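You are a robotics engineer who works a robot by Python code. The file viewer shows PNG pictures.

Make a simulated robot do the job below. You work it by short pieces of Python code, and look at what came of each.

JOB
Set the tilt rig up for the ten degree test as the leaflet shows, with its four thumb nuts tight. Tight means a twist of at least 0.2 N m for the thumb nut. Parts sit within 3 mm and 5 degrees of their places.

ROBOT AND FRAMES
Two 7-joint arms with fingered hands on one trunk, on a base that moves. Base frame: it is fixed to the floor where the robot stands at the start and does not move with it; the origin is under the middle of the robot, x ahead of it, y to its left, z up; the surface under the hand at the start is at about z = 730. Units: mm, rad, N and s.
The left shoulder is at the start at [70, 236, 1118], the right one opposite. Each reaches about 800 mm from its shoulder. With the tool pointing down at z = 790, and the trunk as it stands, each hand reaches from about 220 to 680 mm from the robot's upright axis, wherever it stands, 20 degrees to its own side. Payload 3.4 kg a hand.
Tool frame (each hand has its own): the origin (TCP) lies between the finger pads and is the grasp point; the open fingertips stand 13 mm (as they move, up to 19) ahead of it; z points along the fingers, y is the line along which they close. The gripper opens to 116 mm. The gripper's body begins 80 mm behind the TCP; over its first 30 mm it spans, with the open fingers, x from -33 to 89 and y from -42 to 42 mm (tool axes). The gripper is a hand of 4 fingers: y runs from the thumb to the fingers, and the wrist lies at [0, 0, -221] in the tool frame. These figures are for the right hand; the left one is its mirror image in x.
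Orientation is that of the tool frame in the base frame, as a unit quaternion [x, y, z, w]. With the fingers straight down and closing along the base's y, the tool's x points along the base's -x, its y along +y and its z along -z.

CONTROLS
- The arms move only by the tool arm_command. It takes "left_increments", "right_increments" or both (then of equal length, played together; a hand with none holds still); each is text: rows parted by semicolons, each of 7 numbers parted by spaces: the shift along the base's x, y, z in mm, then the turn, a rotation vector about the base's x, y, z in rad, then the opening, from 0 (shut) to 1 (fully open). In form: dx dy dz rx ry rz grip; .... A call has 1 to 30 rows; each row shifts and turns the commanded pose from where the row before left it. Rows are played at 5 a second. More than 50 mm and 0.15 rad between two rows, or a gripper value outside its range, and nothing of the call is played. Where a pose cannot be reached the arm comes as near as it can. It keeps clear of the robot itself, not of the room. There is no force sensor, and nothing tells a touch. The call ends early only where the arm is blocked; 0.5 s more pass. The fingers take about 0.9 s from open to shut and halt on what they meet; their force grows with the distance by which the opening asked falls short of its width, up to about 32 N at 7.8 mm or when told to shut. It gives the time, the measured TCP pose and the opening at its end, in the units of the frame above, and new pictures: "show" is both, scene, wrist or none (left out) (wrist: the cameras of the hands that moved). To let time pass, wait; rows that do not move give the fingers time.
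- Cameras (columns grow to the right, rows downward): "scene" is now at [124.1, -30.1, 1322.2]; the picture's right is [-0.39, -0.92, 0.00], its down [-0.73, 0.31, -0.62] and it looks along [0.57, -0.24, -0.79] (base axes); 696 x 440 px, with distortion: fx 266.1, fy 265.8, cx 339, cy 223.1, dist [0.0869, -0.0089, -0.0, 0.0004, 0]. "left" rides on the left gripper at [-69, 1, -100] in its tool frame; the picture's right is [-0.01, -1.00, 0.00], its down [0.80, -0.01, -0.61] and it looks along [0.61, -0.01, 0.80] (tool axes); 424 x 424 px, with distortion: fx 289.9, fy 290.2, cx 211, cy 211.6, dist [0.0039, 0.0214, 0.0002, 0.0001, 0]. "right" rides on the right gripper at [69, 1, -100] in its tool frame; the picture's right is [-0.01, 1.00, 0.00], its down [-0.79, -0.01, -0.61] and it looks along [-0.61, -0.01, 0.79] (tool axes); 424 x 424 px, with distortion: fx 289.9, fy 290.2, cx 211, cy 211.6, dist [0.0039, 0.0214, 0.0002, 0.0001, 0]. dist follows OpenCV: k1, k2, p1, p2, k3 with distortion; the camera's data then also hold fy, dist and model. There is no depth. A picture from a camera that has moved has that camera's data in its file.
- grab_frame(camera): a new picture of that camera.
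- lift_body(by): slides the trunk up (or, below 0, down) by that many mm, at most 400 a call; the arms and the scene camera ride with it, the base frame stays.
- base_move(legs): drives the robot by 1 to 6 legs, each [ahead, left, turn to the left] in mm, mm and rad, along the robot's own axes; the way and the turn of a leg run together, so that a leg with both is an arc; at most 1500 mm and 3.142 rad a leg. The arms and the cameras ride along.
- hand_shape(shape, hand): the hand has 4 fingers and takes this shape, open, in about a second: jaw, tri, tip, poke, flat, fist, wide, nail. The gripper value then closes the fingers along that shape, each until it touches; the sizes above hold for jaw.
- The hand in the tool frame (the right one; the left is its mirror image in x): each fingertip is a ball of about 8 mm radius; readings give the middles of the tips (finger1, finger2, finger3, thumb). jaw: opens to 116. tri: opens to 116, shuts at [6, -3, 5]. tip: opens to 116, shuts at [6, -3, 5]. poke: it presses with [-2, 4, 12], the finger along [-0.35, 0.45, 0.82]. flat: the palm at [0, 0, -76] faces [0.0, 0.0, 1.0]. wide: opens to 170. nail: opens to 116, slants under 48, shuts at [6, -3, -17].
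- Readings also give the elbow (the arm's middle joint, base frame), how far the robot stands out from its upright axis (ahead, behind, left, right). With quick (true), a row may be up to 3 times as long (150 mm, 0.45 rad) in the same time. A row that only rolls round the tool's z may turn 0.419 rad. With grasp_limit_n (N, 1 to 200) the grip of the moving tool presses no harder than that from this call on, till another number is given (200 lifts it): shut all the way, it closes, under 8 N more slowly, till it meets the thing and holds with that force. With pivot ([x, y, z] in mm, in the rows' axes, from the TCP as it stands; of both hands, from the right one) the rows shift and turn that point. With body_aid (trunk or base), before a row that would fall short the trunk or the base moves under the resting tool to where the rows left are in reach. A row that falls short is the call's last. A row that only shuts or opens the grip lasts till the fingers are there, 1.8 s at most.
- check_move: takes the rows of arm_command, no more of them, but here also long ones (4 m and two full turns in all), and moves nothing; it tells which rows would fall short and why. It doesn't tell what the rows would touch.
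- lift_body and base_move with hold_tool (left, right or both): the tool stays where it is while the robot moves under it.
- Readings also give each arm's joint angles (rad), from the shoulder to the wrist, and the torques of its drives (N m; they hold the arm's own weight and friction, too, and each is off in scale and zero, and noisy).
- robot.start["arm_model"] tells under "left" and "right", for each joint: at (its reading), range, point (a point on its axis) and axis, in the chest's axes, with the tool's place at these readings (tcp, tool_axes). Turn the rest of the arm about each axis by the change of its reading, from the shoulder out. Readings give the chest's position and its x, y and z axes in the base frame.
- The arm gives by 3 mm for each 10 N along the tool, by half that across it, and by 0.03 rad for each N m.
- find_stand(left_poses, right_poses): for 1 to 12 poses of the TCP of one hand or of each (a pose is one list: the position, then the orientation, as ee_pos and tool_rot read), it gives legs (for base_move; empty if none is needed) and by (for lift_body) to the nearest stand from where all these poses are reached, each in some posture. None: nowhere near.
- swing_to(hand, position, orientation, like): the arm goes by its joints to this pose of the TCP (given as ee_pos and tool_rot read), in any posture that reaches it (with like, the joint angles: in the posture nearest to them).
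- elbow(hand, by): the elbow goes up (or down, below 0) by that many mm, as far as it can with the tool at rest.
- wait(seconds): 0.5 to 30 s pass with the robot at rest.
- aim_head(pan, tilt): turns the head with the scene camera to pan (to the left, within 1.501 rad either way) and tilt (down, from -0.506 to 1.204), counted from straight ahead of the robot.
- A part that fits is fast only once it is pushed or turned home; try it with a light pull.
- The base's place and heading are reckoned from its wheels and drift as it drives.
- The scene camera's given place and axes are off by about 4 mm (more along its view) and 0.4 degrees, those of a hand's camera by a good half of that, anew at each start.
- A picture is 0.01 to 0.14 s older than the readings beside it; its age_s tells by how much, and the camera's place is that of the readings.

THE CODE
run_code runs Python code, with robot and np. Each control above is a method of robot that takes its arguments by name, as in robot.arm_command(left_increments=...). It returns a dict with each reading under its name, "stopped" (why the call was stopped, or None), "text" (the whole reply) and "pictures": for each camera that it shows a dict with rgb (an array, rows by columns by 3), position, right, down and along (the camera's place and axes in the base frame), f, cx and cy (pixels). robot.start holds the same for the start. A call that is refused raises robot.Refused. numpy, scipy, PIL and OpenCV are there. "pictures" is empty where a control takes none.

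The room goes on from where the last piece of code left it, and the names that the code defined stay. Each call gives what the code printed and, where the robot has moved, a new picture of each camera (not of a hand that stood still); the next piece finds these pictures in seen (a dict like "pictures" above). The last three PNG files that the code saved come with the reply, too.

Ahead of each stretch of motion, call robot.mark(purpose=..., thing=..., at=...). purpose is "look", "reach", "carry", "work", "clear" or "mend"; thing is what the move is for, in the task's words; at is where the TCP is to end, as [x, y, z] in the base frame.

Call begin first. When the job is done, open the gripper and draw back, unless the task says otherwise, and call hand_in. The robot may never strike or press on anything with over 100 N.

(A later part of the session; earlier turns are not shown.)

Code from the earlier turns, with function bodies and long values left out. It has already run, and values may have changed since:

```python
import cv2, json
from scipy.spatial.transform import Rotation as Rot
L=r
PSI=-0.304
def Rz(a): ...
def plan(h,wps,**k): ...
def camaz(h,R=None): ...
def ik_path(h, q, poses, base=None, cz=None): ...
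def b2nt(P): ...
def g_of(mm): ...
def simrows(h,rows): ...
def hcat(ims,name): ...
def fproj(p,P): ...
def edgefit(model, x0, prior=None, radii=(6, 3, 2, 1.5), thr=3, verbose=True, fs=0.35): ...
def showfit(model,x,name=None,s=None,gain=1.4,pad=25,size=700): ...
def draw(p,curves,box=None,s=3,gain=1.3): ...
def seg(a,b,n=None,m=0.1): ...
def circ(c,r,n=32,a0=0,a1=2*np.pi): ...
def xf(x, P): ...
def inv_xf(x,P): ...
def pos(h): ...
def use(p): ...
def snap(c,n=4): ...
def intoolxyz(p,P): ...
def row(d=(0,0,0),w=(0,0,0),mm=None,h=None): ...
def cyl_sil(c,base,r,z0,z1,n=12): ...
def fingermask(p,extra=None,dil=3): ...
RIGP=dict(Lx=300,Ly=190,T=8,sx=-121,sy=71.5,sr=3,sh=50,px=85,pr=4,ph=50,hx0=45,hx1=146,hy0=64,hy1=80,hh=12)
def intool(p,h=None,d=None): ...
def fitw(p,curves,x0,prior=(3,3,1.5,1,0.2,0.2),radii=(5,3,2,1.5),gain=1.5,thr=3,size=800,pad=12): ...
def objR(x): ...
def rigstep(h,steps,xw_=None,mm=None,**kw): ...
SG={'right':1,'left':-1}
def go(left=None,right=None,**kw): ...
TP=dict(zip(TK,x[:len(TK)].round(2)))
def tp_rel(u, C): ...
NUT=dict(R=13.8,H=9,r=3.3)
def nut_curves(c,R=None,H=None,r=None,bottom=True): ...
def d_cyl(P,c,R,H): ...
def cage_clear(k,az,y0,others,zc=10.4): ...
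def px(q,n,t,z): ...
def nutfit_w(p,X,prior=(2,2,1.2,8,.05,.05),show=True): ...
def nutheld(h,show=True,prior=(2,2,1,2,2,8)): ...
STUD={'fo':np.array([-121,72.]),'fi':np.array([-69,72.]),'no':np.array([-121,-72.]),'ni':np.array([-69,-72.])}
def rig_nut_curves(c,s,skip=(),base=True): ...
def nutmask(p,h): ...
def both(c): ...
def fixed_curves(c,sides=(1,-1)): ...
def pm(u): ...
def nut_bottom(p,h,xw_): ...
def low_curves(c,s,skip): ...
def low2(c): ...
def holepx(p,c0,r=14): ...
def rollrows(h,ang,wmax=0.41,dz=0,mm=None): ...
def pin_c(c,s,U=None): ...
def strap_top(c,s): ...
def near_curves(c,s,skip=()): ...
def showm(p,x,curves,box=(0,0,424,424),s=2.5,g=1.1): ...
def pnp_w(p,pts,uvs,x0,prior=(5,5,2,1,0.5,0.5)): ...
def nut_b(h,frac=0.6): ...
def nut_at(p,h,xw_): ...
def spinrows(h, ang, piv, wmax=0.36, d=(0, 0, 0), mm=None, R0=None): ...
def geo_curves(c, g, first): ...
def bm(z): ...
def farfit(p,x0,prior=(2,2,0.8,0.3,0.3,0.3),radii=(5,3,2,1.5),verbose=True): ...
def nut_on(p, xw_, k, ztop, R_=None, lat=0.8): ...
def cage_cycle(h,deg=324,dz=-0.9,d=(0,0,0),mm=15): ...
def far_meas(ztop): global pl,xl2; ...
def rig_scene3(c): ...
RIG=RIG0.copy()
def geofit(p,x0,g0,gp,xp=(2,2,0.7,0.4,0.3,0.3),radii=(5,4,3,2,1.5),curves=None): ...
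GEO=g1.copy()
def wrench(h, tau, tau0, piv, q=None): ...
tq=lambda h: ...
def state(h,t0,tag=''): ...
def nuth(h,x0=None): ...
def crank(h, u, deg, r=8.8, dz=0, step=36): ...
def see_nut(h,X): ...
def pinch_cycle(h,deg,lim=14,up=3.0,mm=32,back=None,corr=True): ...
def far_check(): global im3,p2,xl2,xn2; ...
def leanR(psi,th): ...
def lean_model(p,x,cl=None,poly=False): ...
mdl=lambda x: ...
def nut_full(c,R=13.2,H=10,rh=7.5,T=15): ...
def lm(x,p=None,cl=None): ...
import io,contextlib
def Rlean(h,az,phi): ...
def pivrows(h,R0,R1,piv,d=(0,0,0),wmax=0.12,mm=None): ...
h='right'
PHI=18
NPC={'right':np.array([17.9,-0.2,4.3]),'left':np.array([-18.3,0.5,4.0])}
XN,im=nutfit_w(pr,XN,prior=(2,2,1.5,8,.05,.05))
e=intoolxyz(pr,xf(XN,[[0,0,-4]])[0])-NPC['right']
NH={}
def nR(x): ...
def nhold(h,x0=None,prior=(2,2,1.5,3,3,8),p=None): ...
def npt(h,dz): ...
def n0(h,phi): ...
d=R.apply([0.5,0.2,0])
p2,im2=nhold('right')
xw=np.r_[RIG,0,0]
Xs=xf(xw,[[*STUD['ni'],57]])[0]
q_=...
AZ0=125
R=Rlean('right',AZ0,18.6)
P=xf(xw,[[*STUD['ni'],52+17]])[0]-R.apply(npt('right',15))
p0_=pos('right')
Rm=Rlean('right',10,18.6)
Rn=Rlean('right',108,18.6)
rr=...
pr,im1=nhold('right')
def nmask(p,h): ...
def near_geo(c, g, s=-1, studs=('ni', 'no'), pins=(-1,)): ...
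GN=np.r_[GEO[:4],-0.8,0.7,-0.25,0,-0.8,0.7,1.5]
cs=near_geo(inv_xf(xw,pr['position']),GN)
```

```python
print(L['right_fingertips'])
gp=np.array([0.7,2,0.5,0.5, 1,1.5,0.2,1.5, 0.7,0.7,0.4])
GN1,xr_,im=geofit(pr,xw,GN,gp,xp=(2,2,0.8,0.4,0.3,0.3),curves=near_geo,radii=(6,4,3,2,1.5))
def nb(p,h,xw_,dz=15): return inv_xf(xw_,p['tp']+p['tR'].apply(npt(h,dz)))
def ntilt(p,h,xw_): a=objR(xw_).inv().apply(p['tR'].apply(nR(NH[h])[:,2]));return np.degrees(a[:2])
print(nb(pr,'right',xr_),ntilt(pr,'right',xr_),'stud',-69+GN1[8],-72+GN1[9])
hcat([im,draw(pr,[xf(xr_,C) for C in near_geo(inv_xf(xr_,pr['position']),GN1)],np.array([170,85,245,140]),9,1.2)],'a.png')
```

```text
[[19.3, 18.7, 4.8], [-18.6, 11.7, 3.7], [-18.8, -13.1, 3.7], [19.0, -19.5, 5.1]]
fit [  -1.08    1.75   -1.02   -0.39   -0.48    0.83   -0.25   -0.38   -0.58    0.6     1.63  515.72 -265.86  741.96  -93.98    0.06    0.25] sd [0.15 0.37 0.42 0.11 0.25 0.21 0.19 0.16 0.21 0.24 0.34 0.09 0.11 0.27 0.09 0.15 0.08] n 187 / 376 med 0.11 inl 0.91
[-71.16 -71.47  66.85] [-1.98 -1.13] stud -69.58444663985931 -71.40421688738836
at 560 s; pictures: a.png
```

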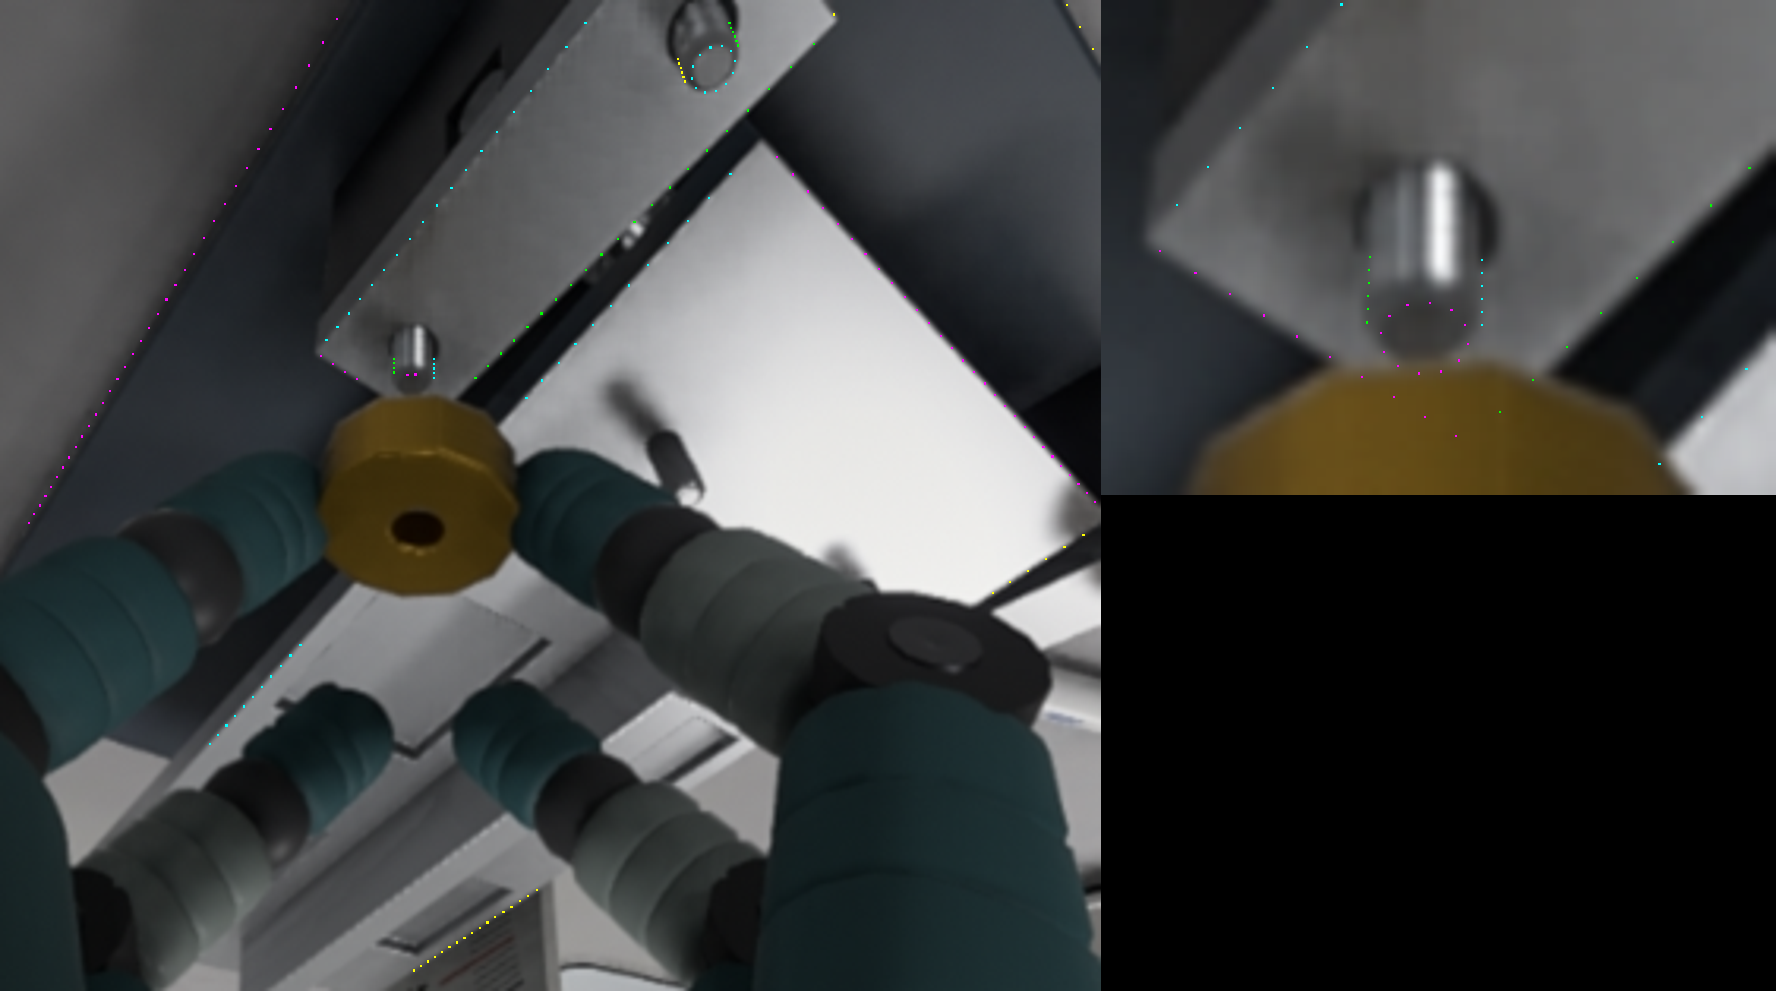

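```python
GN=GN1.copy();STUD['ni']=np.array([-69+GN[8],-72+GN[9]]);STUD['no']=STUD['ni']-[52,0]
def nut_target(h,xw_,k,zb,az):
    # tool pose with the held nut upright on the stud's axis, its underside at height zb
    R0=Rlean(h,az,abs(NH[h][4]));a=R0.apply(nR(NH[h])[:,2]);up=objR(xw_).apply([0,0,1]);R=Rot.from_rotvec(np.cross(a,up)*0.8)*R0
    return xf(xw_,[[*STUD[k],zb]])[0]-R.apply(npt(h,15)),R
use(pr);P,R=nut_target('right',xr_,'ni',55,AZ0)
go(None,plan('right',[dict(p=P,R=R,g=g_of(12),v=6)]),grasp_limit_n=14)
def near_fit(p,x0,studs=('ni','no'),radii=(4,3,2,1.5),prior=(2,2,0.8,0.3,0.3,0.3)):
    cs=near_geo(inv_xf(x0,p['position']),GN,studs=studs);return fitw(p,lambda c:cs,x0,prior=prior,radii=radii,size=900,gain=1.1)
pr,im1=nhold('right');nmask(pr,'right');xr_,im=near_fit(pr,xr_)
print(nb(pr,'right',xr_),ntilt(pr,'right',xr_),STUD['ni'],L['right_fingertips'],L['right_joint torques'])
hcat([im,im1],'a.png')
```

```text
fit [17.68  0.56  0.22  2.34 14.81 10.13] sd [0.17 0.05 0.35 0.55 0.49 1.51] n 81 / 100 med 0.17 inl 0.8
fit [ 515.53 -265.51  740.77  -93.98   -0.02    0.22] sd [0.08 0.06 0.11 0.04 0.06 0.05] n 163 / 376 med 0.11 inl 0.9
[-69.56 -71.12  55.93] [-2.72  0.39] [-69.58 -71.4 ] [[19.0, 17.3, 5.4], [-18.8, 3.4, 1.6], [-18.6, -6.8, 1.9], [19.1, -16.0, 4.0]] [12.34, -0.19, 5.7, -0.3, -0.23, 0.13, -0.04]
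at 562 s; pictures: scene, right, a.png
```

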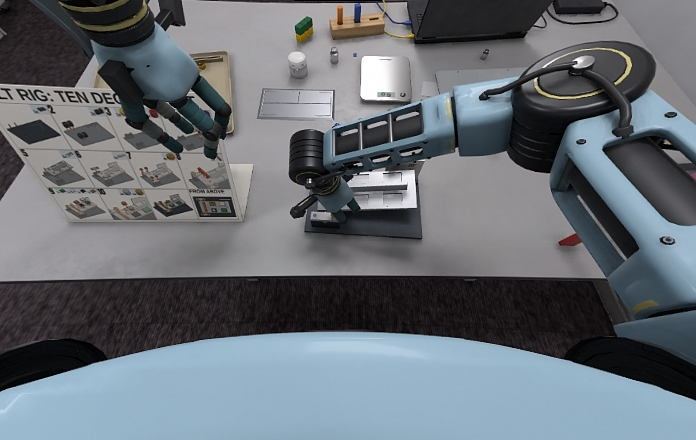

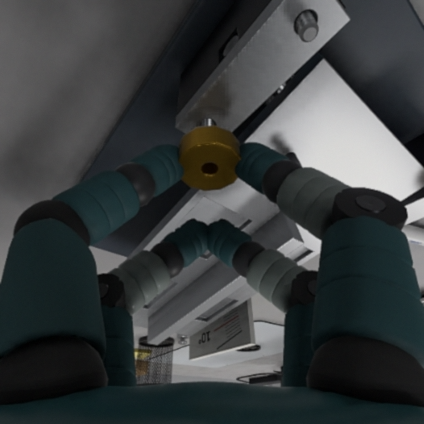

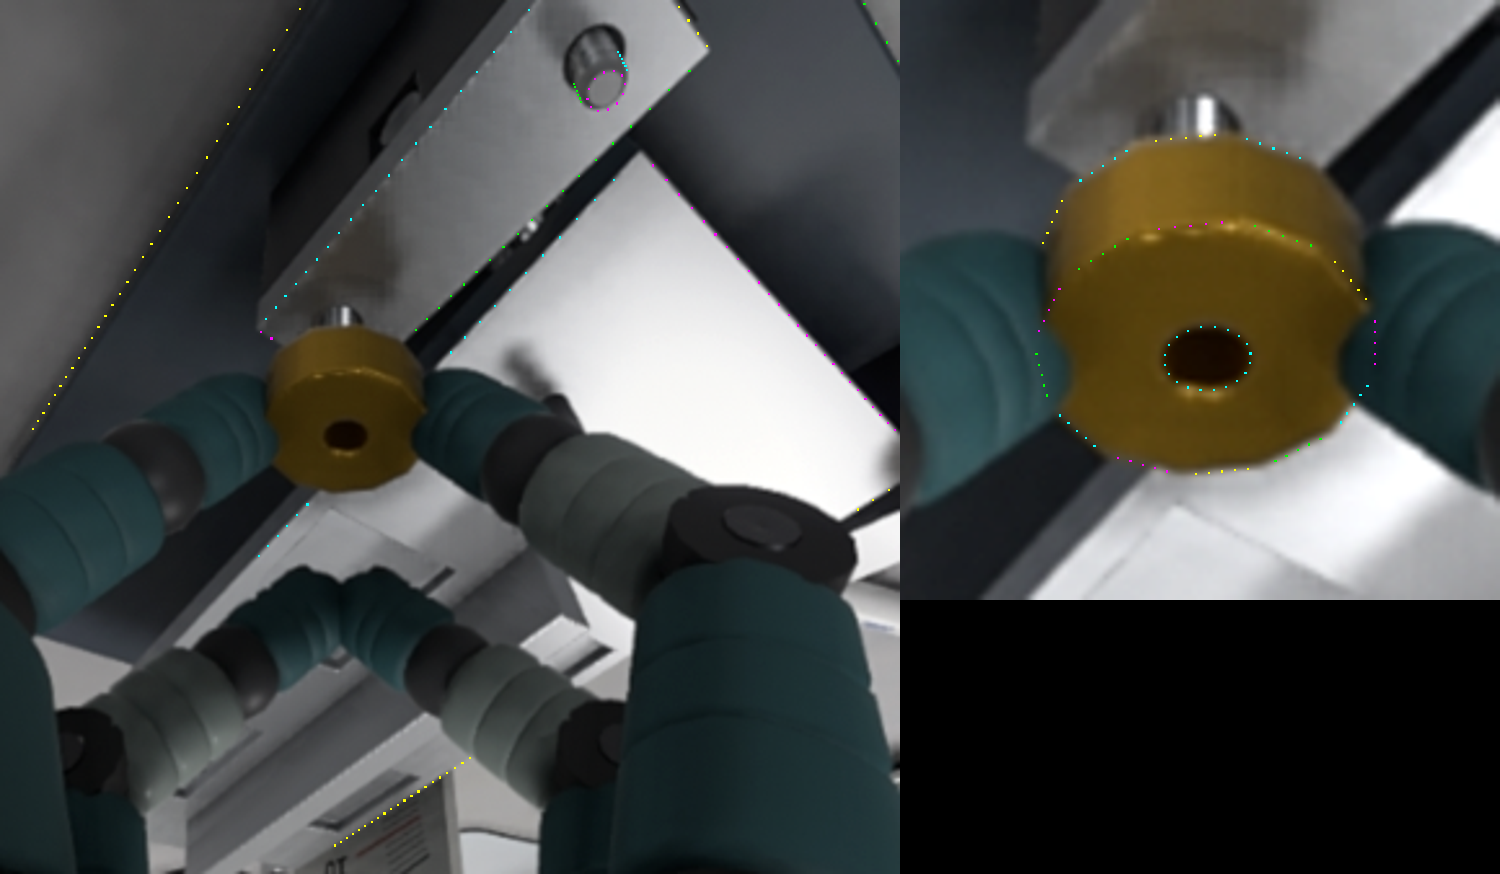

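```python
use(pr);P,R=nut_target('right',xr_,'ni',50,AZ0);t0r=tq('right')
go(None,plan('right',[dict(p=P+[0,0,3.5],R=R,v=3),dict(p=P,R=R,v=2.5)]))
pr,im1=nhold('right');nmask(pr,'right');xr_,im=near_fit(pr,xr_,('no',))
print(nb(pr,'right',xr_),ntilt(pr,'right',xr_),STUD['ni'],L['right_fingertips'],wrench('right',tq('right'),t0r,[19,0,4]).round(2))
hcat([im,im1],'a.png')
```

```text
fit [18.27  0.02 -0.88  2.48 16.66  8.86] sd [0.15 0.05 0.34 0.56 0.47 1.4 ] n 78 / 100 med 0.14 inl 0.87
fit [ 515.15 -265.8   742.72  -94.05    0.04    0.18] sd [0.09 0.05 0.12 0.04 0.07 0.05] n 151 / 352 med 0.14 inl 0.89
[-70.06 -71.93  50.5 ] [0.86 1.45] [-69.58 -71.4 ] [[18.1, 15.1, 3.6], [-18.3, 3.2, 1.0], [-18.7, -6.5, 0.6], [19.3, -14.5, 3.0]] [-1.01  0.92 -1.09  0.01  0.01  0.  ]
at 563 s; pictures: scene, right, a.png
```

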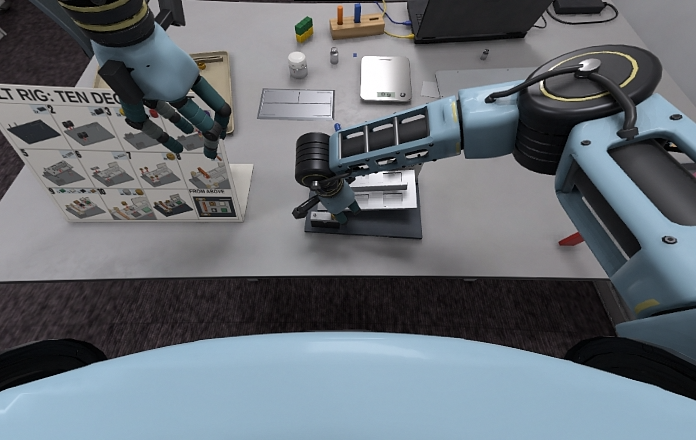

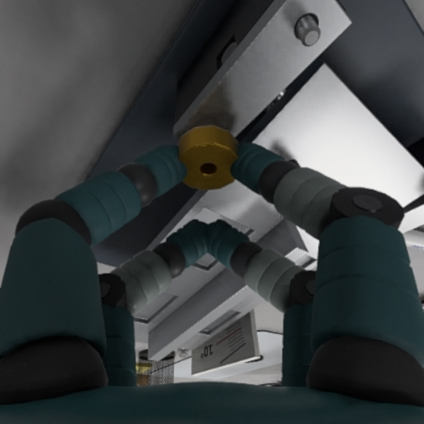

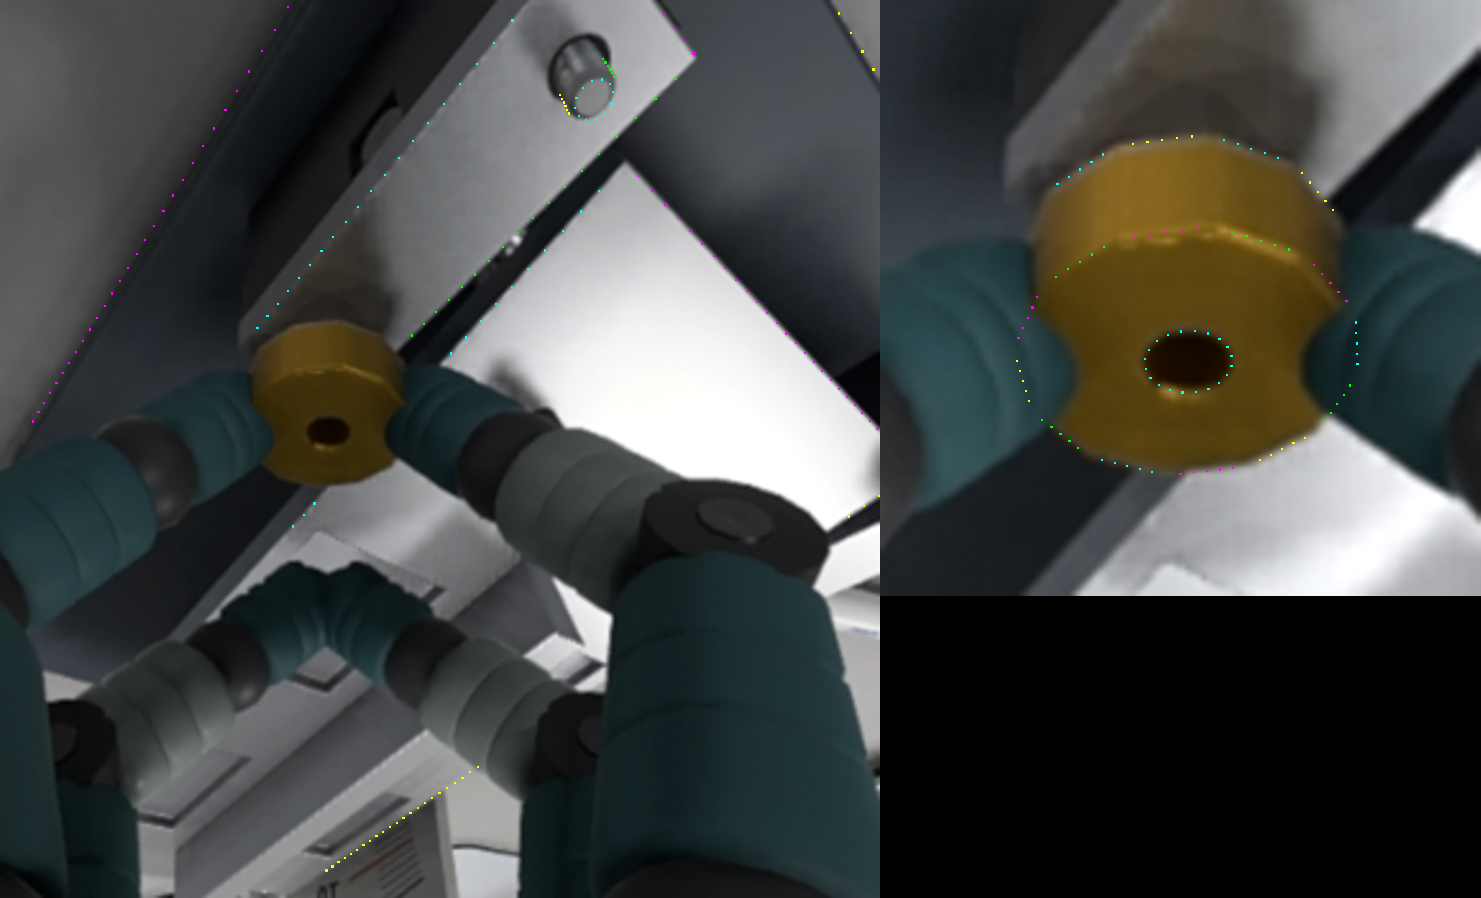

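```python
rigstep('right',[(0.2,0.3,-2.0),(0,0,-1.8)],xw_=xr_)
pr,im1=nhold('right');nmask(pr,'right');xr_,im=near_fit(pr,xr_,('no',))
print(nb(pr,'right',xr_),ntilt(pr,'right',xr_),STUD['ni'],L['right_fingertips'],wrench('right',tq('right'),t0r,[19,0,4]).round(2))
hcat([im,im1],'a.png')
```

```text
fit [18.37 -0.01 -1.71  3.   14.49  8.6 ] sd [0.15 0.05 0.32 0.58 0.47 1.4 ] n 78 / 100 med 0.14 inl 0.85
fit [ 515.37 -265.19  740.87  -93.96   -0.05    0.27] sd [0.09 0.06 0.11 0.04 0.07 0.05] n 149 / 352 med 0.14 inl 0.88
[-69.94 -72.21  48.63] [-0.79  0.65] [-69.58 -71.4 ] [[18.1, 15.1, 3.6], [-18.3, 3.2, 1.0], [-18.7, -6.5, 0.6], [19.3, -14.5, 3.0]] [-0.11  1.82  4.4   0.    0.06  0.03]
at 564 s; pictures: scene, a.png
```

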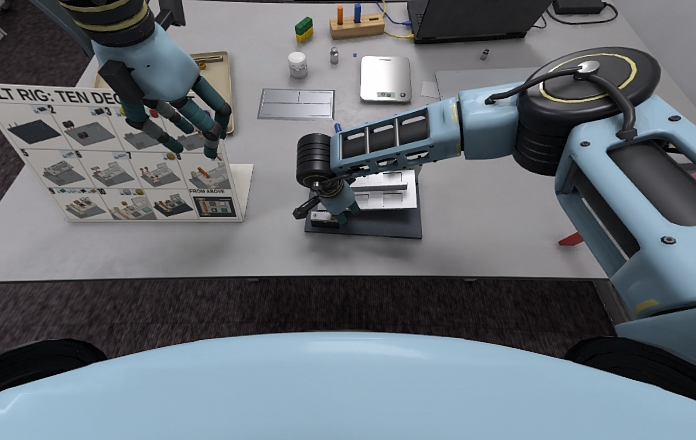

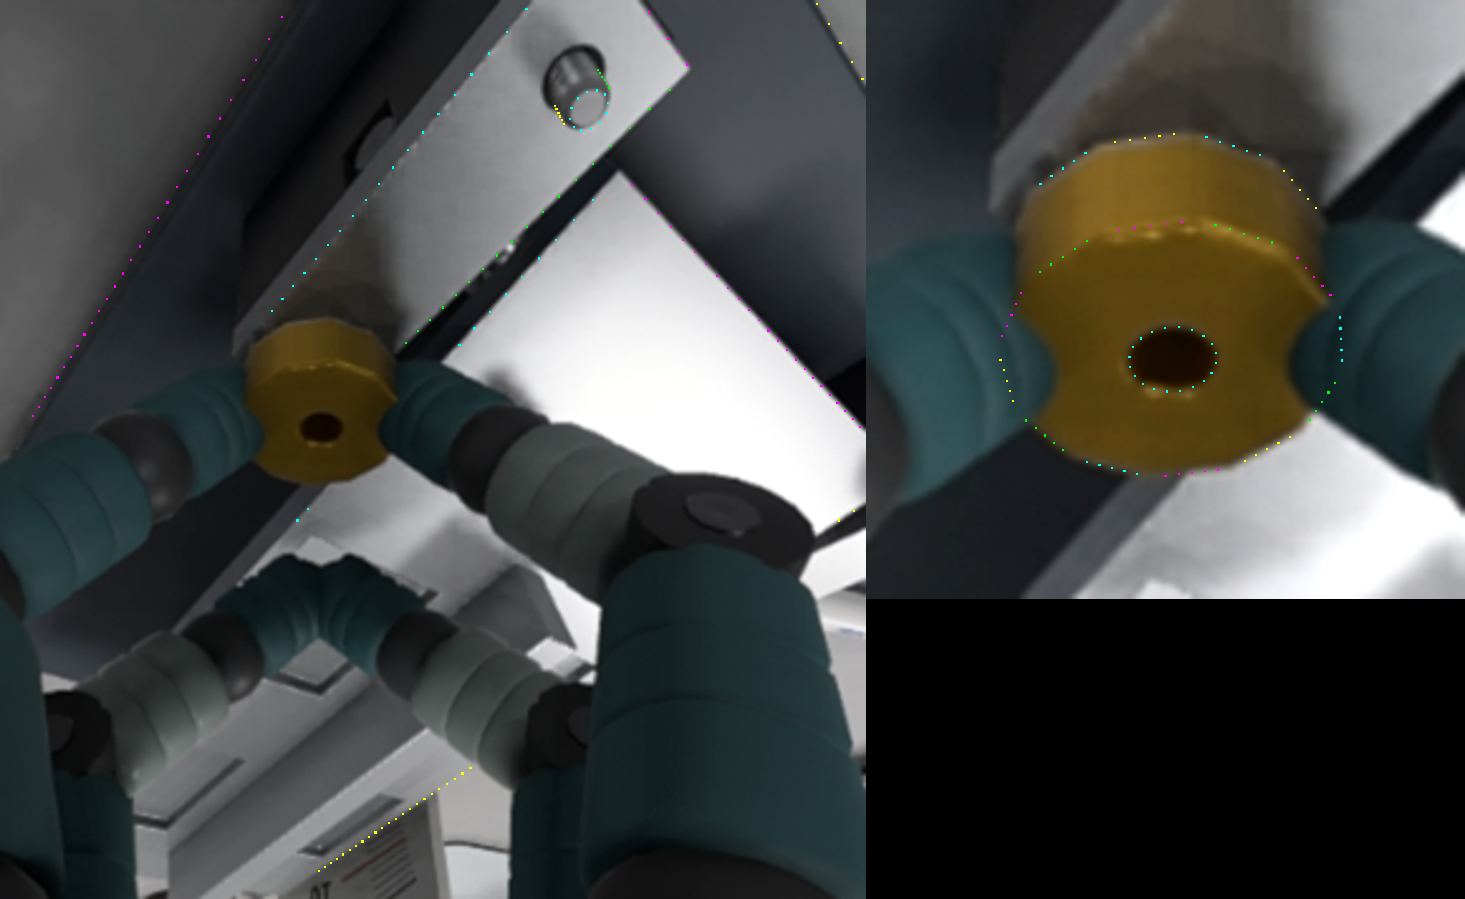

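```python
PV={'right':np.array([19.5,0.1,3.2]),'left':np.array([-19.0,0,3.2])}
def Rcmd(h): return Rot.from_quat(L[h+'_tool_rot'])
def gravfree(h): return None
robot.mark(purpose="work",thing="thumb nut",at=[float(v) for v in pos('right')])
use(pr);print(L['right_joint torques'])
go(None,spinrows('right',np.radians(115),PV['right'],0.25,(0,0,-0.4),R0=R),quick=True)
pr,im1=nhold('right');print(L['right_joint torques'],L['right_fingertips'],L['clock']);nmask(pr,'right');xr2,im=near_fit(pr,xr_,('no',),radii=(6,4,3,2,1.5))
print(nb(pr,'right',xr2),ntilt(pr,'right',xr2),STUD['ni'])
hcat([im,im1],'a.png')
```

```text
[11.52, 1.22, 4.99, -1.07, -0.54, -0.1, 0.02]
fit [17.72  0.1  -1.19  1.95 13.61  7.25] sd [0.21 0.06 0.4  0.51 0.41 1.43] n 76 / 100 med 0.15 inl 0.83
[11.41, 0.03, 4.85, 0.99, 0.14, -0.06, 0.05] [[18.1, 15.1, 3.6], [-18.3, 3.2, 1.0], [-19.8, -5.9, 1.9], [18.0, -16.2, 4.2]] 566.2
fit [ 515.   -265.69  743.11  -93.8    -0.2     0.3 ] sd [0.27 0.14 0.47 0.07 0.08 0.11] n 145 / 352 med 0.19 inl 0.83
[-70.08 -72.86  46.  ] [-0.46  0.93] [-69.58 -71.4 ]
at 566 s; pictures: scene, right, a.png
```

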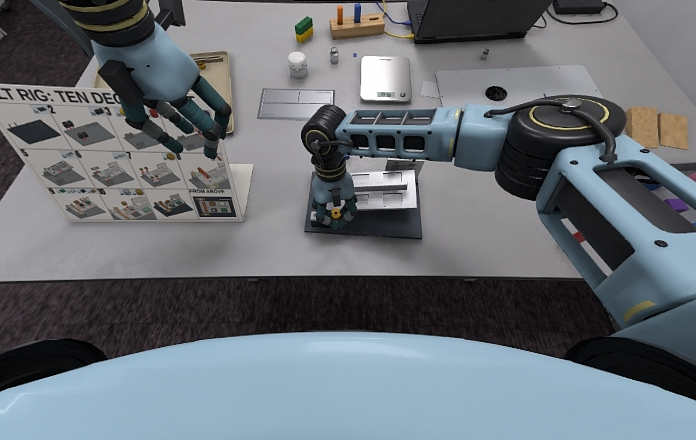

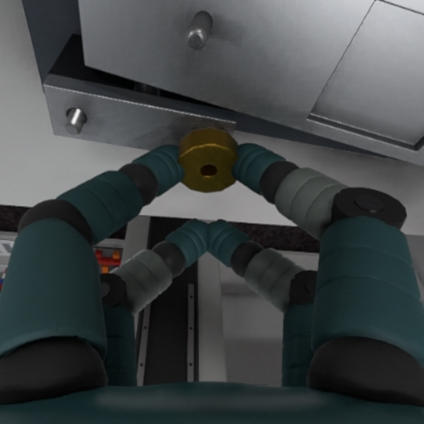

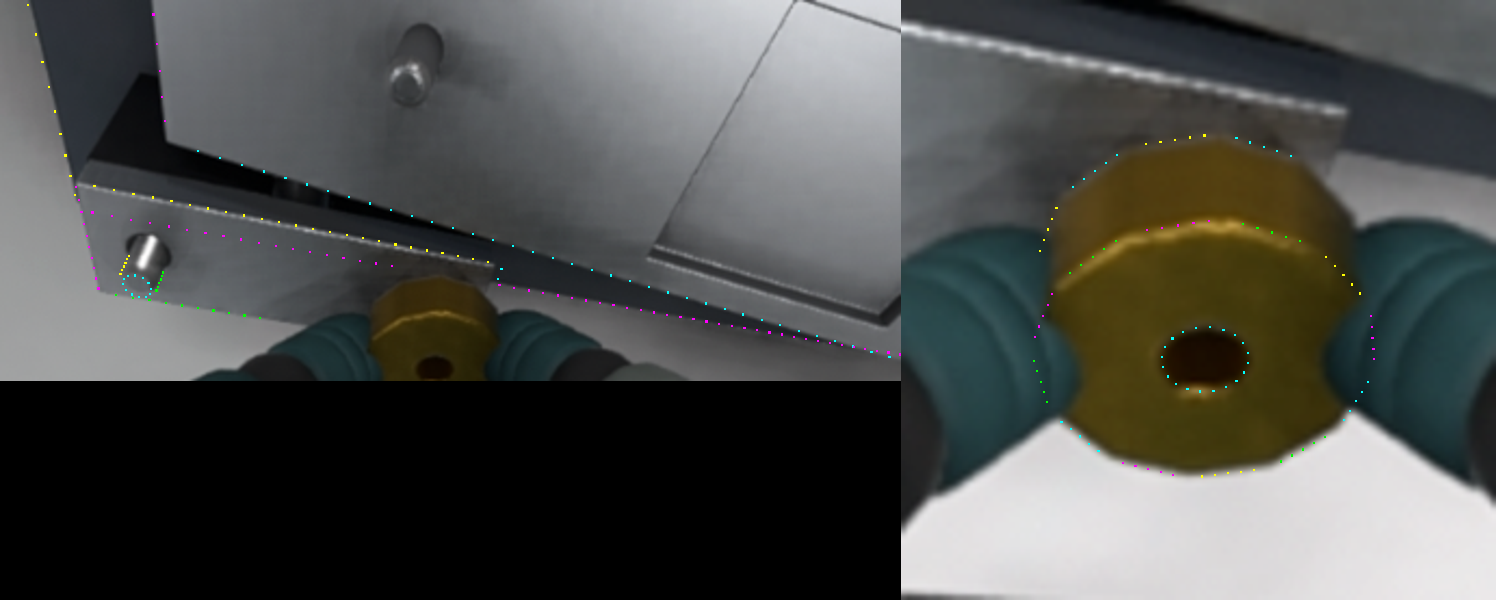

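```python
R=Rz(-np.radians(115))*R
go(None,spinrows('right',np.radians(120),PV['right'],0.27,(0,0,-0.7),R0=R),quick=True);R=Rz(-np.radians(120))*R
pr,im1=nhold('right');print(L['right_joint torques'],L['right_fingertips'],L['clock'],L['right_joint angles']);nmask(pr,'right');xr3,im=near_fit(pr,xr_,('no',),radii=(6,4,3,2,1.5))
def ontop(p,h,xw_,k):
    # height of the nut's top, taking it to be on the stud's axis
    c=inv_xf(xw_,p['position']);X=nb(p,h,xw_,0);d=X-c;f=(STUD[k]-c[:2])@d[:2]/(d[:2]@d[:2]);Y=c+d*f;return Y.round(2)
print(nb(pr,'right',xr3),ntilt(pr,'right',xr3),ontop(pr,'right',xr3,'ni'))
hcat([im,im1],'a.png')
```

```text
fit [18.    0.01 -2.45  0.01 16.19  6.34] sd [0.2  0.07 0.4  0.62 0.45 1.65] n 78 / 100 med 0.32 inl 0.77
[11.53, 0.87, 5.55, 0.81, -0.29, -0.17, -0.01] [[19.2, 16.6, 4.3], [-18.3, 3.2, 1.0], [-19.8, -5.9, 1.9], [18.0, -16.2, 4.2]] 568.6 [1.29, 0.384, -1.738, 1.665, -1.862, 1.07, 1.682]
fit [ 516.14 -264.26  741.02  -94.04    0.05    0.16] sd [0.14 0.37 0.53 0.09 0.14 0.17] n 61 / 352 med 0.16 inl 0.85
[-67.19 -72.41  48.93] [-1.06  2.14] [-69.55 -71.29  61.67]
at 569 s; pictures: scene, right, a.png
```

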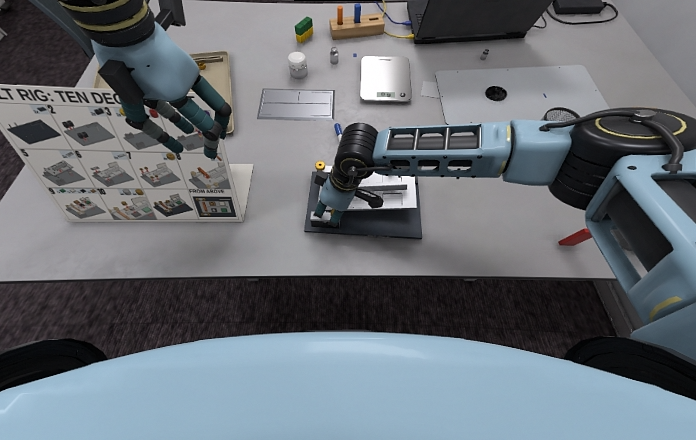

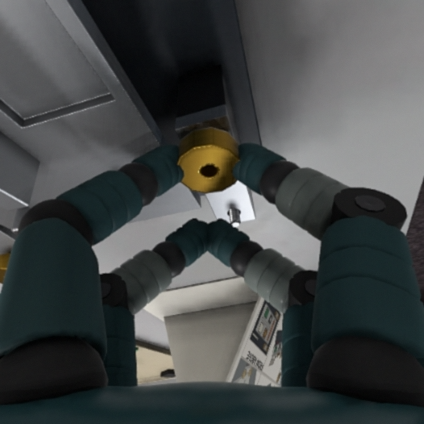

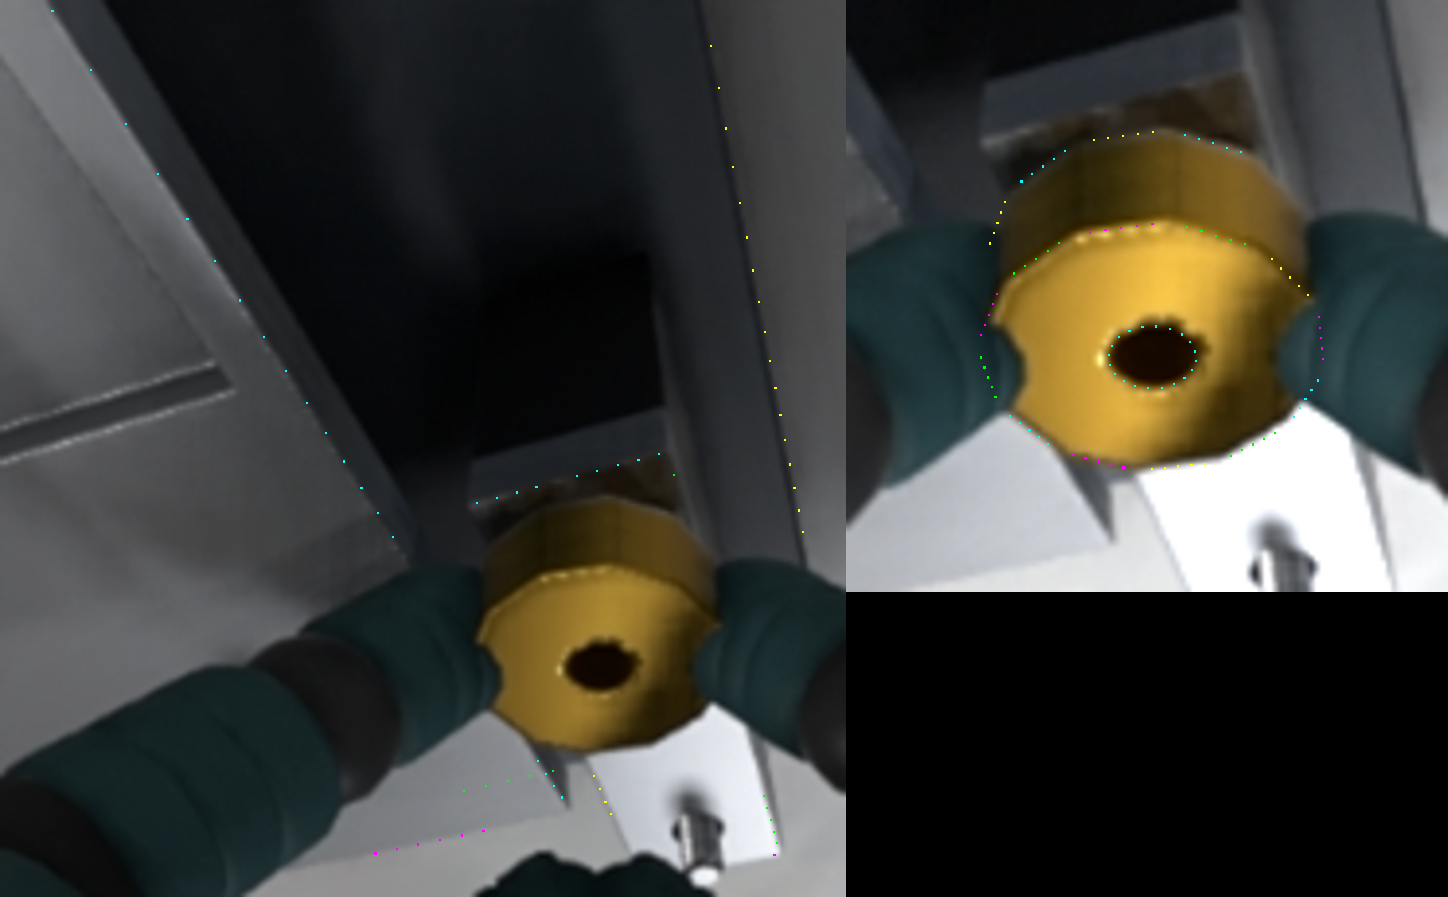

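```python
def lean_cycle(h,p,az0,az1,phi=18,below=3.0,lim=14,mm=12,wf=0.3,up=4,fwd=True,op=31):
    # p: the last picture of this hand, with NH[h] fitted in it
    X=p['tp']+p['tR'].apply(NH[h][:3])-[0,0,below];Rn=p['tR'];azn=np.degrees(camaz(h,Rn)-PSI);azn=az1+((azn-az1+180)%360-180) if fwd is not None else azn
    phn=np.degrees(np.arccos(-Rn.as_matrix()[2,2]));c0=p['tp']+Rn.apply(NPC[h])
    n=int(np.ceil(np.radians(abs(az0-azn))/0.42+1));f=np.ones(n);f[0]=f[-1]=0.5;f=np.cumsum(f/f.sum())
    poses=[(p['tp']+[0,0,1.5],Rn,op)]
    for i,s in enumerate(f):
        R_=Rlean(h,azn+(az0-azn)*s,phn+(phi-phn)*s);u=min(1,(1-s)*4)*up if i<n-1 else 0
        poses.append((c0+(X-c0)*min(1,2*s)+[0,0,u]-R_.apply(NPC[h]),R_,op))
    poses+=[(poses[-1][0],poses[-1][1],m_) for m_ in (26,mm,mm,mm)]
    rows=[];pp,RR=p['tp'],Rn
    for q,R_,m_ in poses: rows.append(np.r_[q-pp,(R_*RR.inv()).as_rotvec(),g_of(m_)]);pp,RR=q,R_
    go(**{h:rows},quick=True,grasp_limit_n=lim);return RR
def stroke(h,R0,deg,wf=0.3):
    go(**{h:spinrows(h,np.radians(deg),PV[h],wf,(0,0,-deg/360),R0=R0)},quick=True);return Rz(-np.radians(deg))*R0
NPC['right']=np.array([17.9,-0.2,4.0]);NPC['left']=np.array([-18.3,0.5,3.8])
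NH['right'][:3]+=np.array([-0.5,0,1.0])   # the bright top makes the nut look a little near
R=lean_cycle('right',pr,125,-110)
pr,im1=nhold('right',n0('right',18));t0r=tq('right');print(t0r,L['right_fingertips'],L['clock']);nmask(pr,'right');xr_,im=near_fit(pr,xr_,('no',),radii=(6,4,3,2,1.5))
print(nb(pr,'right',xr_),ntilt(pr,'right',xr_),ontop(pr,'right',xr_,'ni'),npt('right',3)-NPC['right'])
hcat([im,im1],'a.png')
```

```text
fit [16.55 -0.35 -1.12  0.84 17.58  0.34] sd [0.16 0.05 0.32 0.51 0.44 1.42] n 83 / 100 med 0.15 inl 0.89
[13.29 -0.33  6.51 -0.28 -0.42  0.05 -0.01] [[19.2, 16.6, 4.3], [-18.9, 4.7, 0.0], [-19.2, -5.2, 1.2], [18.1, -17.5, 4.6]] 572.7
fit [ 515.11 -264.82  740.91  -93.94   -0.16    0.09] sd [0.09 0.12 0.12 0.04 0.1  0.1 ] n 152 / 352 med 0.15 inl 0.82
[-69.92 -72.24  47.89] [-0.85  0.21] [-69.41 -71.63  62.05] [-0.45 -0.19 -2.26]
at 573 s; pictures: scene, right, a.png
```

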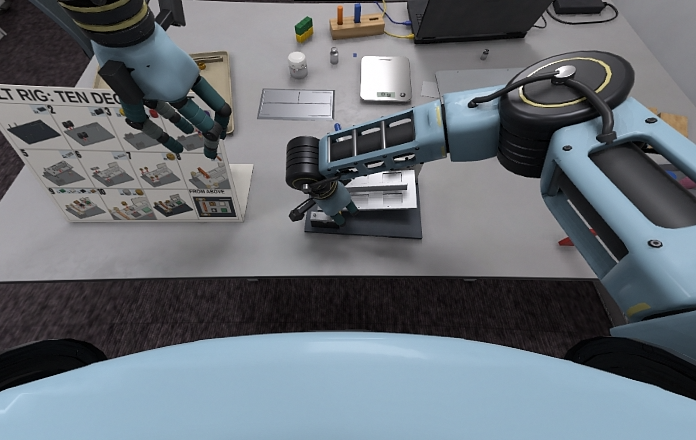

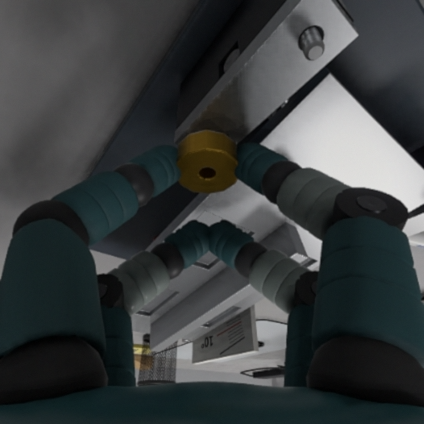

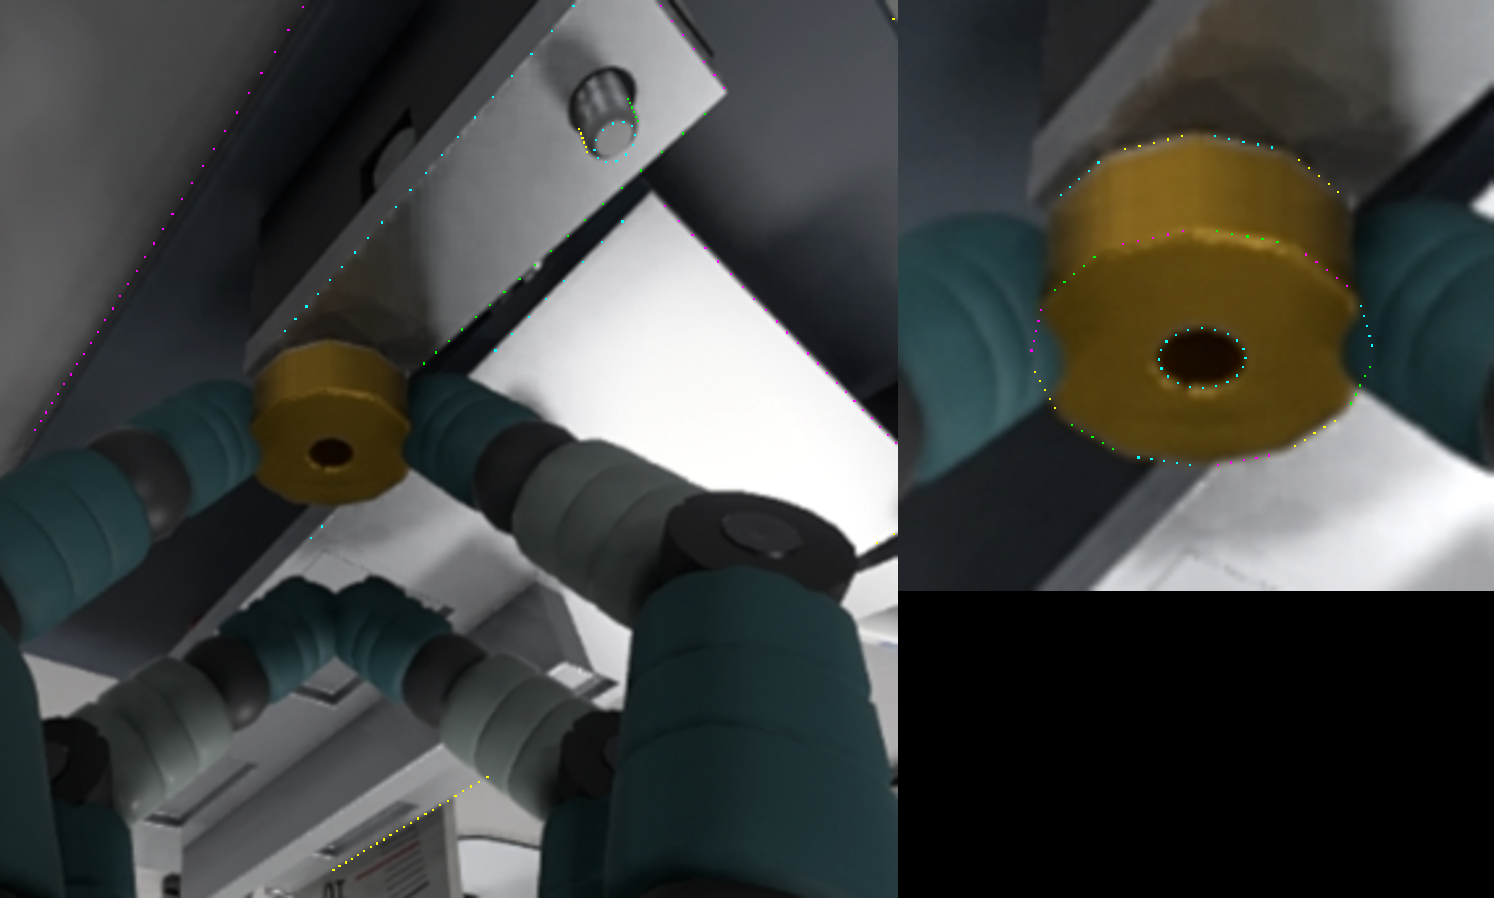

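```python
def run_once(h,k,az0,az1,fit,xs,below=3.0,bias=(0,0,0)):
    global R,pE,pS,imS
    R=stroke(h,R,az0-az1);y0=NH[h][5]
    pE,imE=nhold(h);print('end tau',tq(h),L[h+'_fingertips'])
    NH[h][:3]+=np.array(bias)
    R=lean_cycle(h,pE,az0,az1,below=below)
    pS,imS=nhold(h,n0(h,18));nmask(pS,h);xs,im=fit(pS,xs)
    top=ontop(pS,h,xs,k);print('start tau',tq(h),'top',top,'grip off',(npt(h,3)-NPC[h]).round(1),'clock',L['clock']);return xs,top[2]
nf=lambda p,x:near_fit(p,x,('no',),radii=(6,4,3,2,1.5))
for i in range(2):
    xr_,top=run_once('right','ni',125,-110,nf,xr_)
hcat([imS],'a.png')
```

```text
fit [18.36  0.18 -1.46  0.52 18.67 -6.31] sd [0.18 0.06 0.36 0.52 0.37 1.49] n 82 / 100 med 0.15 inl 0.78
end tau [12.53 -1.83  8.31  2.77  0.02 -1.45  0.09] [[19.6, 16.9, 4.2], [-18.9, 4.7, 0.0], [-19.2, -5.2, 1.2], [18.1, -17.5, 4.6]]
fit [15.9  -0.74  1.91  0.44 18.58 18.61] sd [0.19 0.06 0.39 0.56 0.48 1.64] n 79 / 100 med 0.18 inl 0.82
fit [ 515.48 -265.04  741.34  -93.9    -0.03    0.35] sd [0.09 0.1  0.12 0.04 0.08 0.08] n 157 / 352 med 0.15 inl 0.85
start tau [13.18 -0.01  5.95 -0.74 -0.5   0.22 -0.05] top [-69.48 -71.55  61.55] grip off [-1.  -0.6  0.8] clock 580.3
fit [19.06 -0.45  1.89  0.34 18.25  9.3 ] sd [0.2  0.07 0.43 0.61 0.44 1.5 ] n 78 / 100 med 0.23 inl 0.64
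end tau [12.07 -3.22  8.51  2.45  0.16 -1.76  0.1 ] [[18.5, 16.1, 4.4], [-19.1, 6.3, 1.9], [-19.2, -5.2, 1.2], [18.6, -17.5, 3.9]]
fit [13.92 -0.57  1.88  0.3  17.64  5.8 ] sd [0.18 0.06 0.36 0.56 0.5  1.53] n 81 / 100 med 0.11 inl 0.84
fit [ 516.53 -265.24  742.18  -93.88    0.05    0.23] sd [0.09 0.09 0.11 0.04 0.08 0.07] n 159 / 352 med 0.16 inl 0.83
start tau [13.75  1.16  5.93 -0.73 -0.56  0.45  0.  ] top [-69.47 -71.56  60.79] grip off [-3.1 -0.4  0.7] clock 587.7
at 588 s; pictures: scene, right, a.png
```

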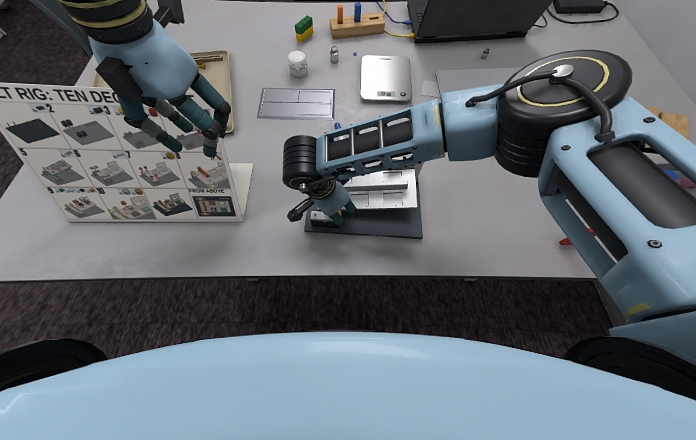

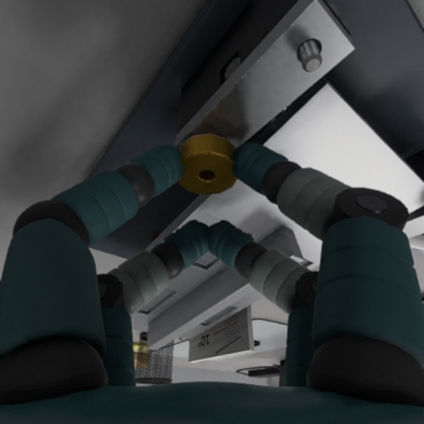

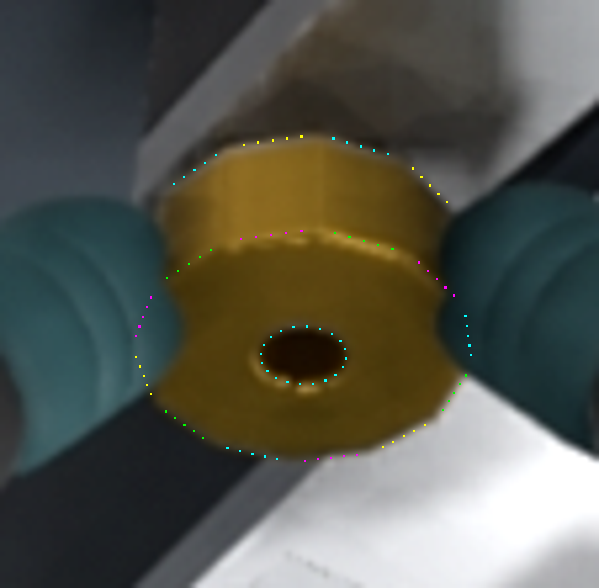

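```python
CAMOFF={'right':np.array([0.9,0.2,0]),'left':np.array([-0.6,-0.5,0])}
def stroke2(h,R0,deg,piv,wf=0.3):
    rows=spinrows(h,np.radians(deg),piv,wf,(0,0,-deg/360),R0=R0);go(**{h:rows},quick=True);return Rz(-np.radians(deg))*R0
def back2(h,R1,deg,piv,d,lim=14,mm=12,up=4,op=31):
    b=spinrows(h,-np.radians(deg),piv,0.42,np.array(d)-[0,0,1.5],mm=op,R0=R1);n=len(b)
    s=np.linspace(0,1,n+1);prof=np.minimum(1,np.minimum(s*n/1.5,(1-s)*n/2.0))*(up-1.5)
    for i,x in enumerate(b): x[2]+=prof[i+1]-prof[i]
    go(**{h:[row((0,0,1.5),mm=op,h=h)]+b+[row(mm=m_,h=h) for m_ in (26,mm,mm,mm)]},quick=True,grasp_limit_n=lim);return Rz(np.radians(deg))*R1
def run2(h,k,deg,fit,xs,below=3.0,lim=14,mm=12):
    global R,pE,pS,imS
    piv=npt(h,3)+CAMOFF[h];d=R.apply(npt(h,below)-NPC[h]);y0=NH[h][5]
    R=stroke2(h,R,deg,piv);pE,imE=nhold(h);print('  end tau',tq(h),'slip %.1f'%((NH[h][5]-y0+15)%30-15))
    tE=tq(h)
    R=back2(h,R,deg,piv,d,lim=lim,mm=mm)
    pS,imS=nhold(h,n0(h,18));nmask(pS,h);xs,im=fit(pS,xs)
    top=ontop(pS,h,xs,k);print('  start tau',tq(h),'top',top,'grip off',(npt(h,3)-NPC[h]).round(1),'clock',L['clock']);return xs,top[2]
xr_,top=run2('right','ni',235,nf,xr_)
hcat([imS],'a.png')
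```

```text
fit [13.14  0.58  2.12 -0.1  18.6  10.57] sd [0.2  0.07 0.38 0.53 0.37 1.58] n 75 / 100 med 0.15 inl 0.91
  end tau [13.4  -2.38  8.9   2.11 -0.42 -1.73  0.04] slip 4.8
fit [16.44 -1.    2.46  1.   17.69 35.08] sd [0.17 0.06 0.37 0.54 0.47 1.44] n 80 / 100 med 0.19 inl 0.88
fit [ 515.98 -264.77  742.    -93.85    0.05    0.24] sd [0.09 0.08 0.11 0.04 0.07 0.06] n 158 / 352 med 0.14 inl 0.83
  start tau [13.82  0.84  6.03 -0.85 -0.65  0.38  0.06] top [-69.51 -71.5   60.1 ] grip off [-0.6 -0.8  1.3] clock 594.9
at 595 s; pictures: scene, right, a.png
```

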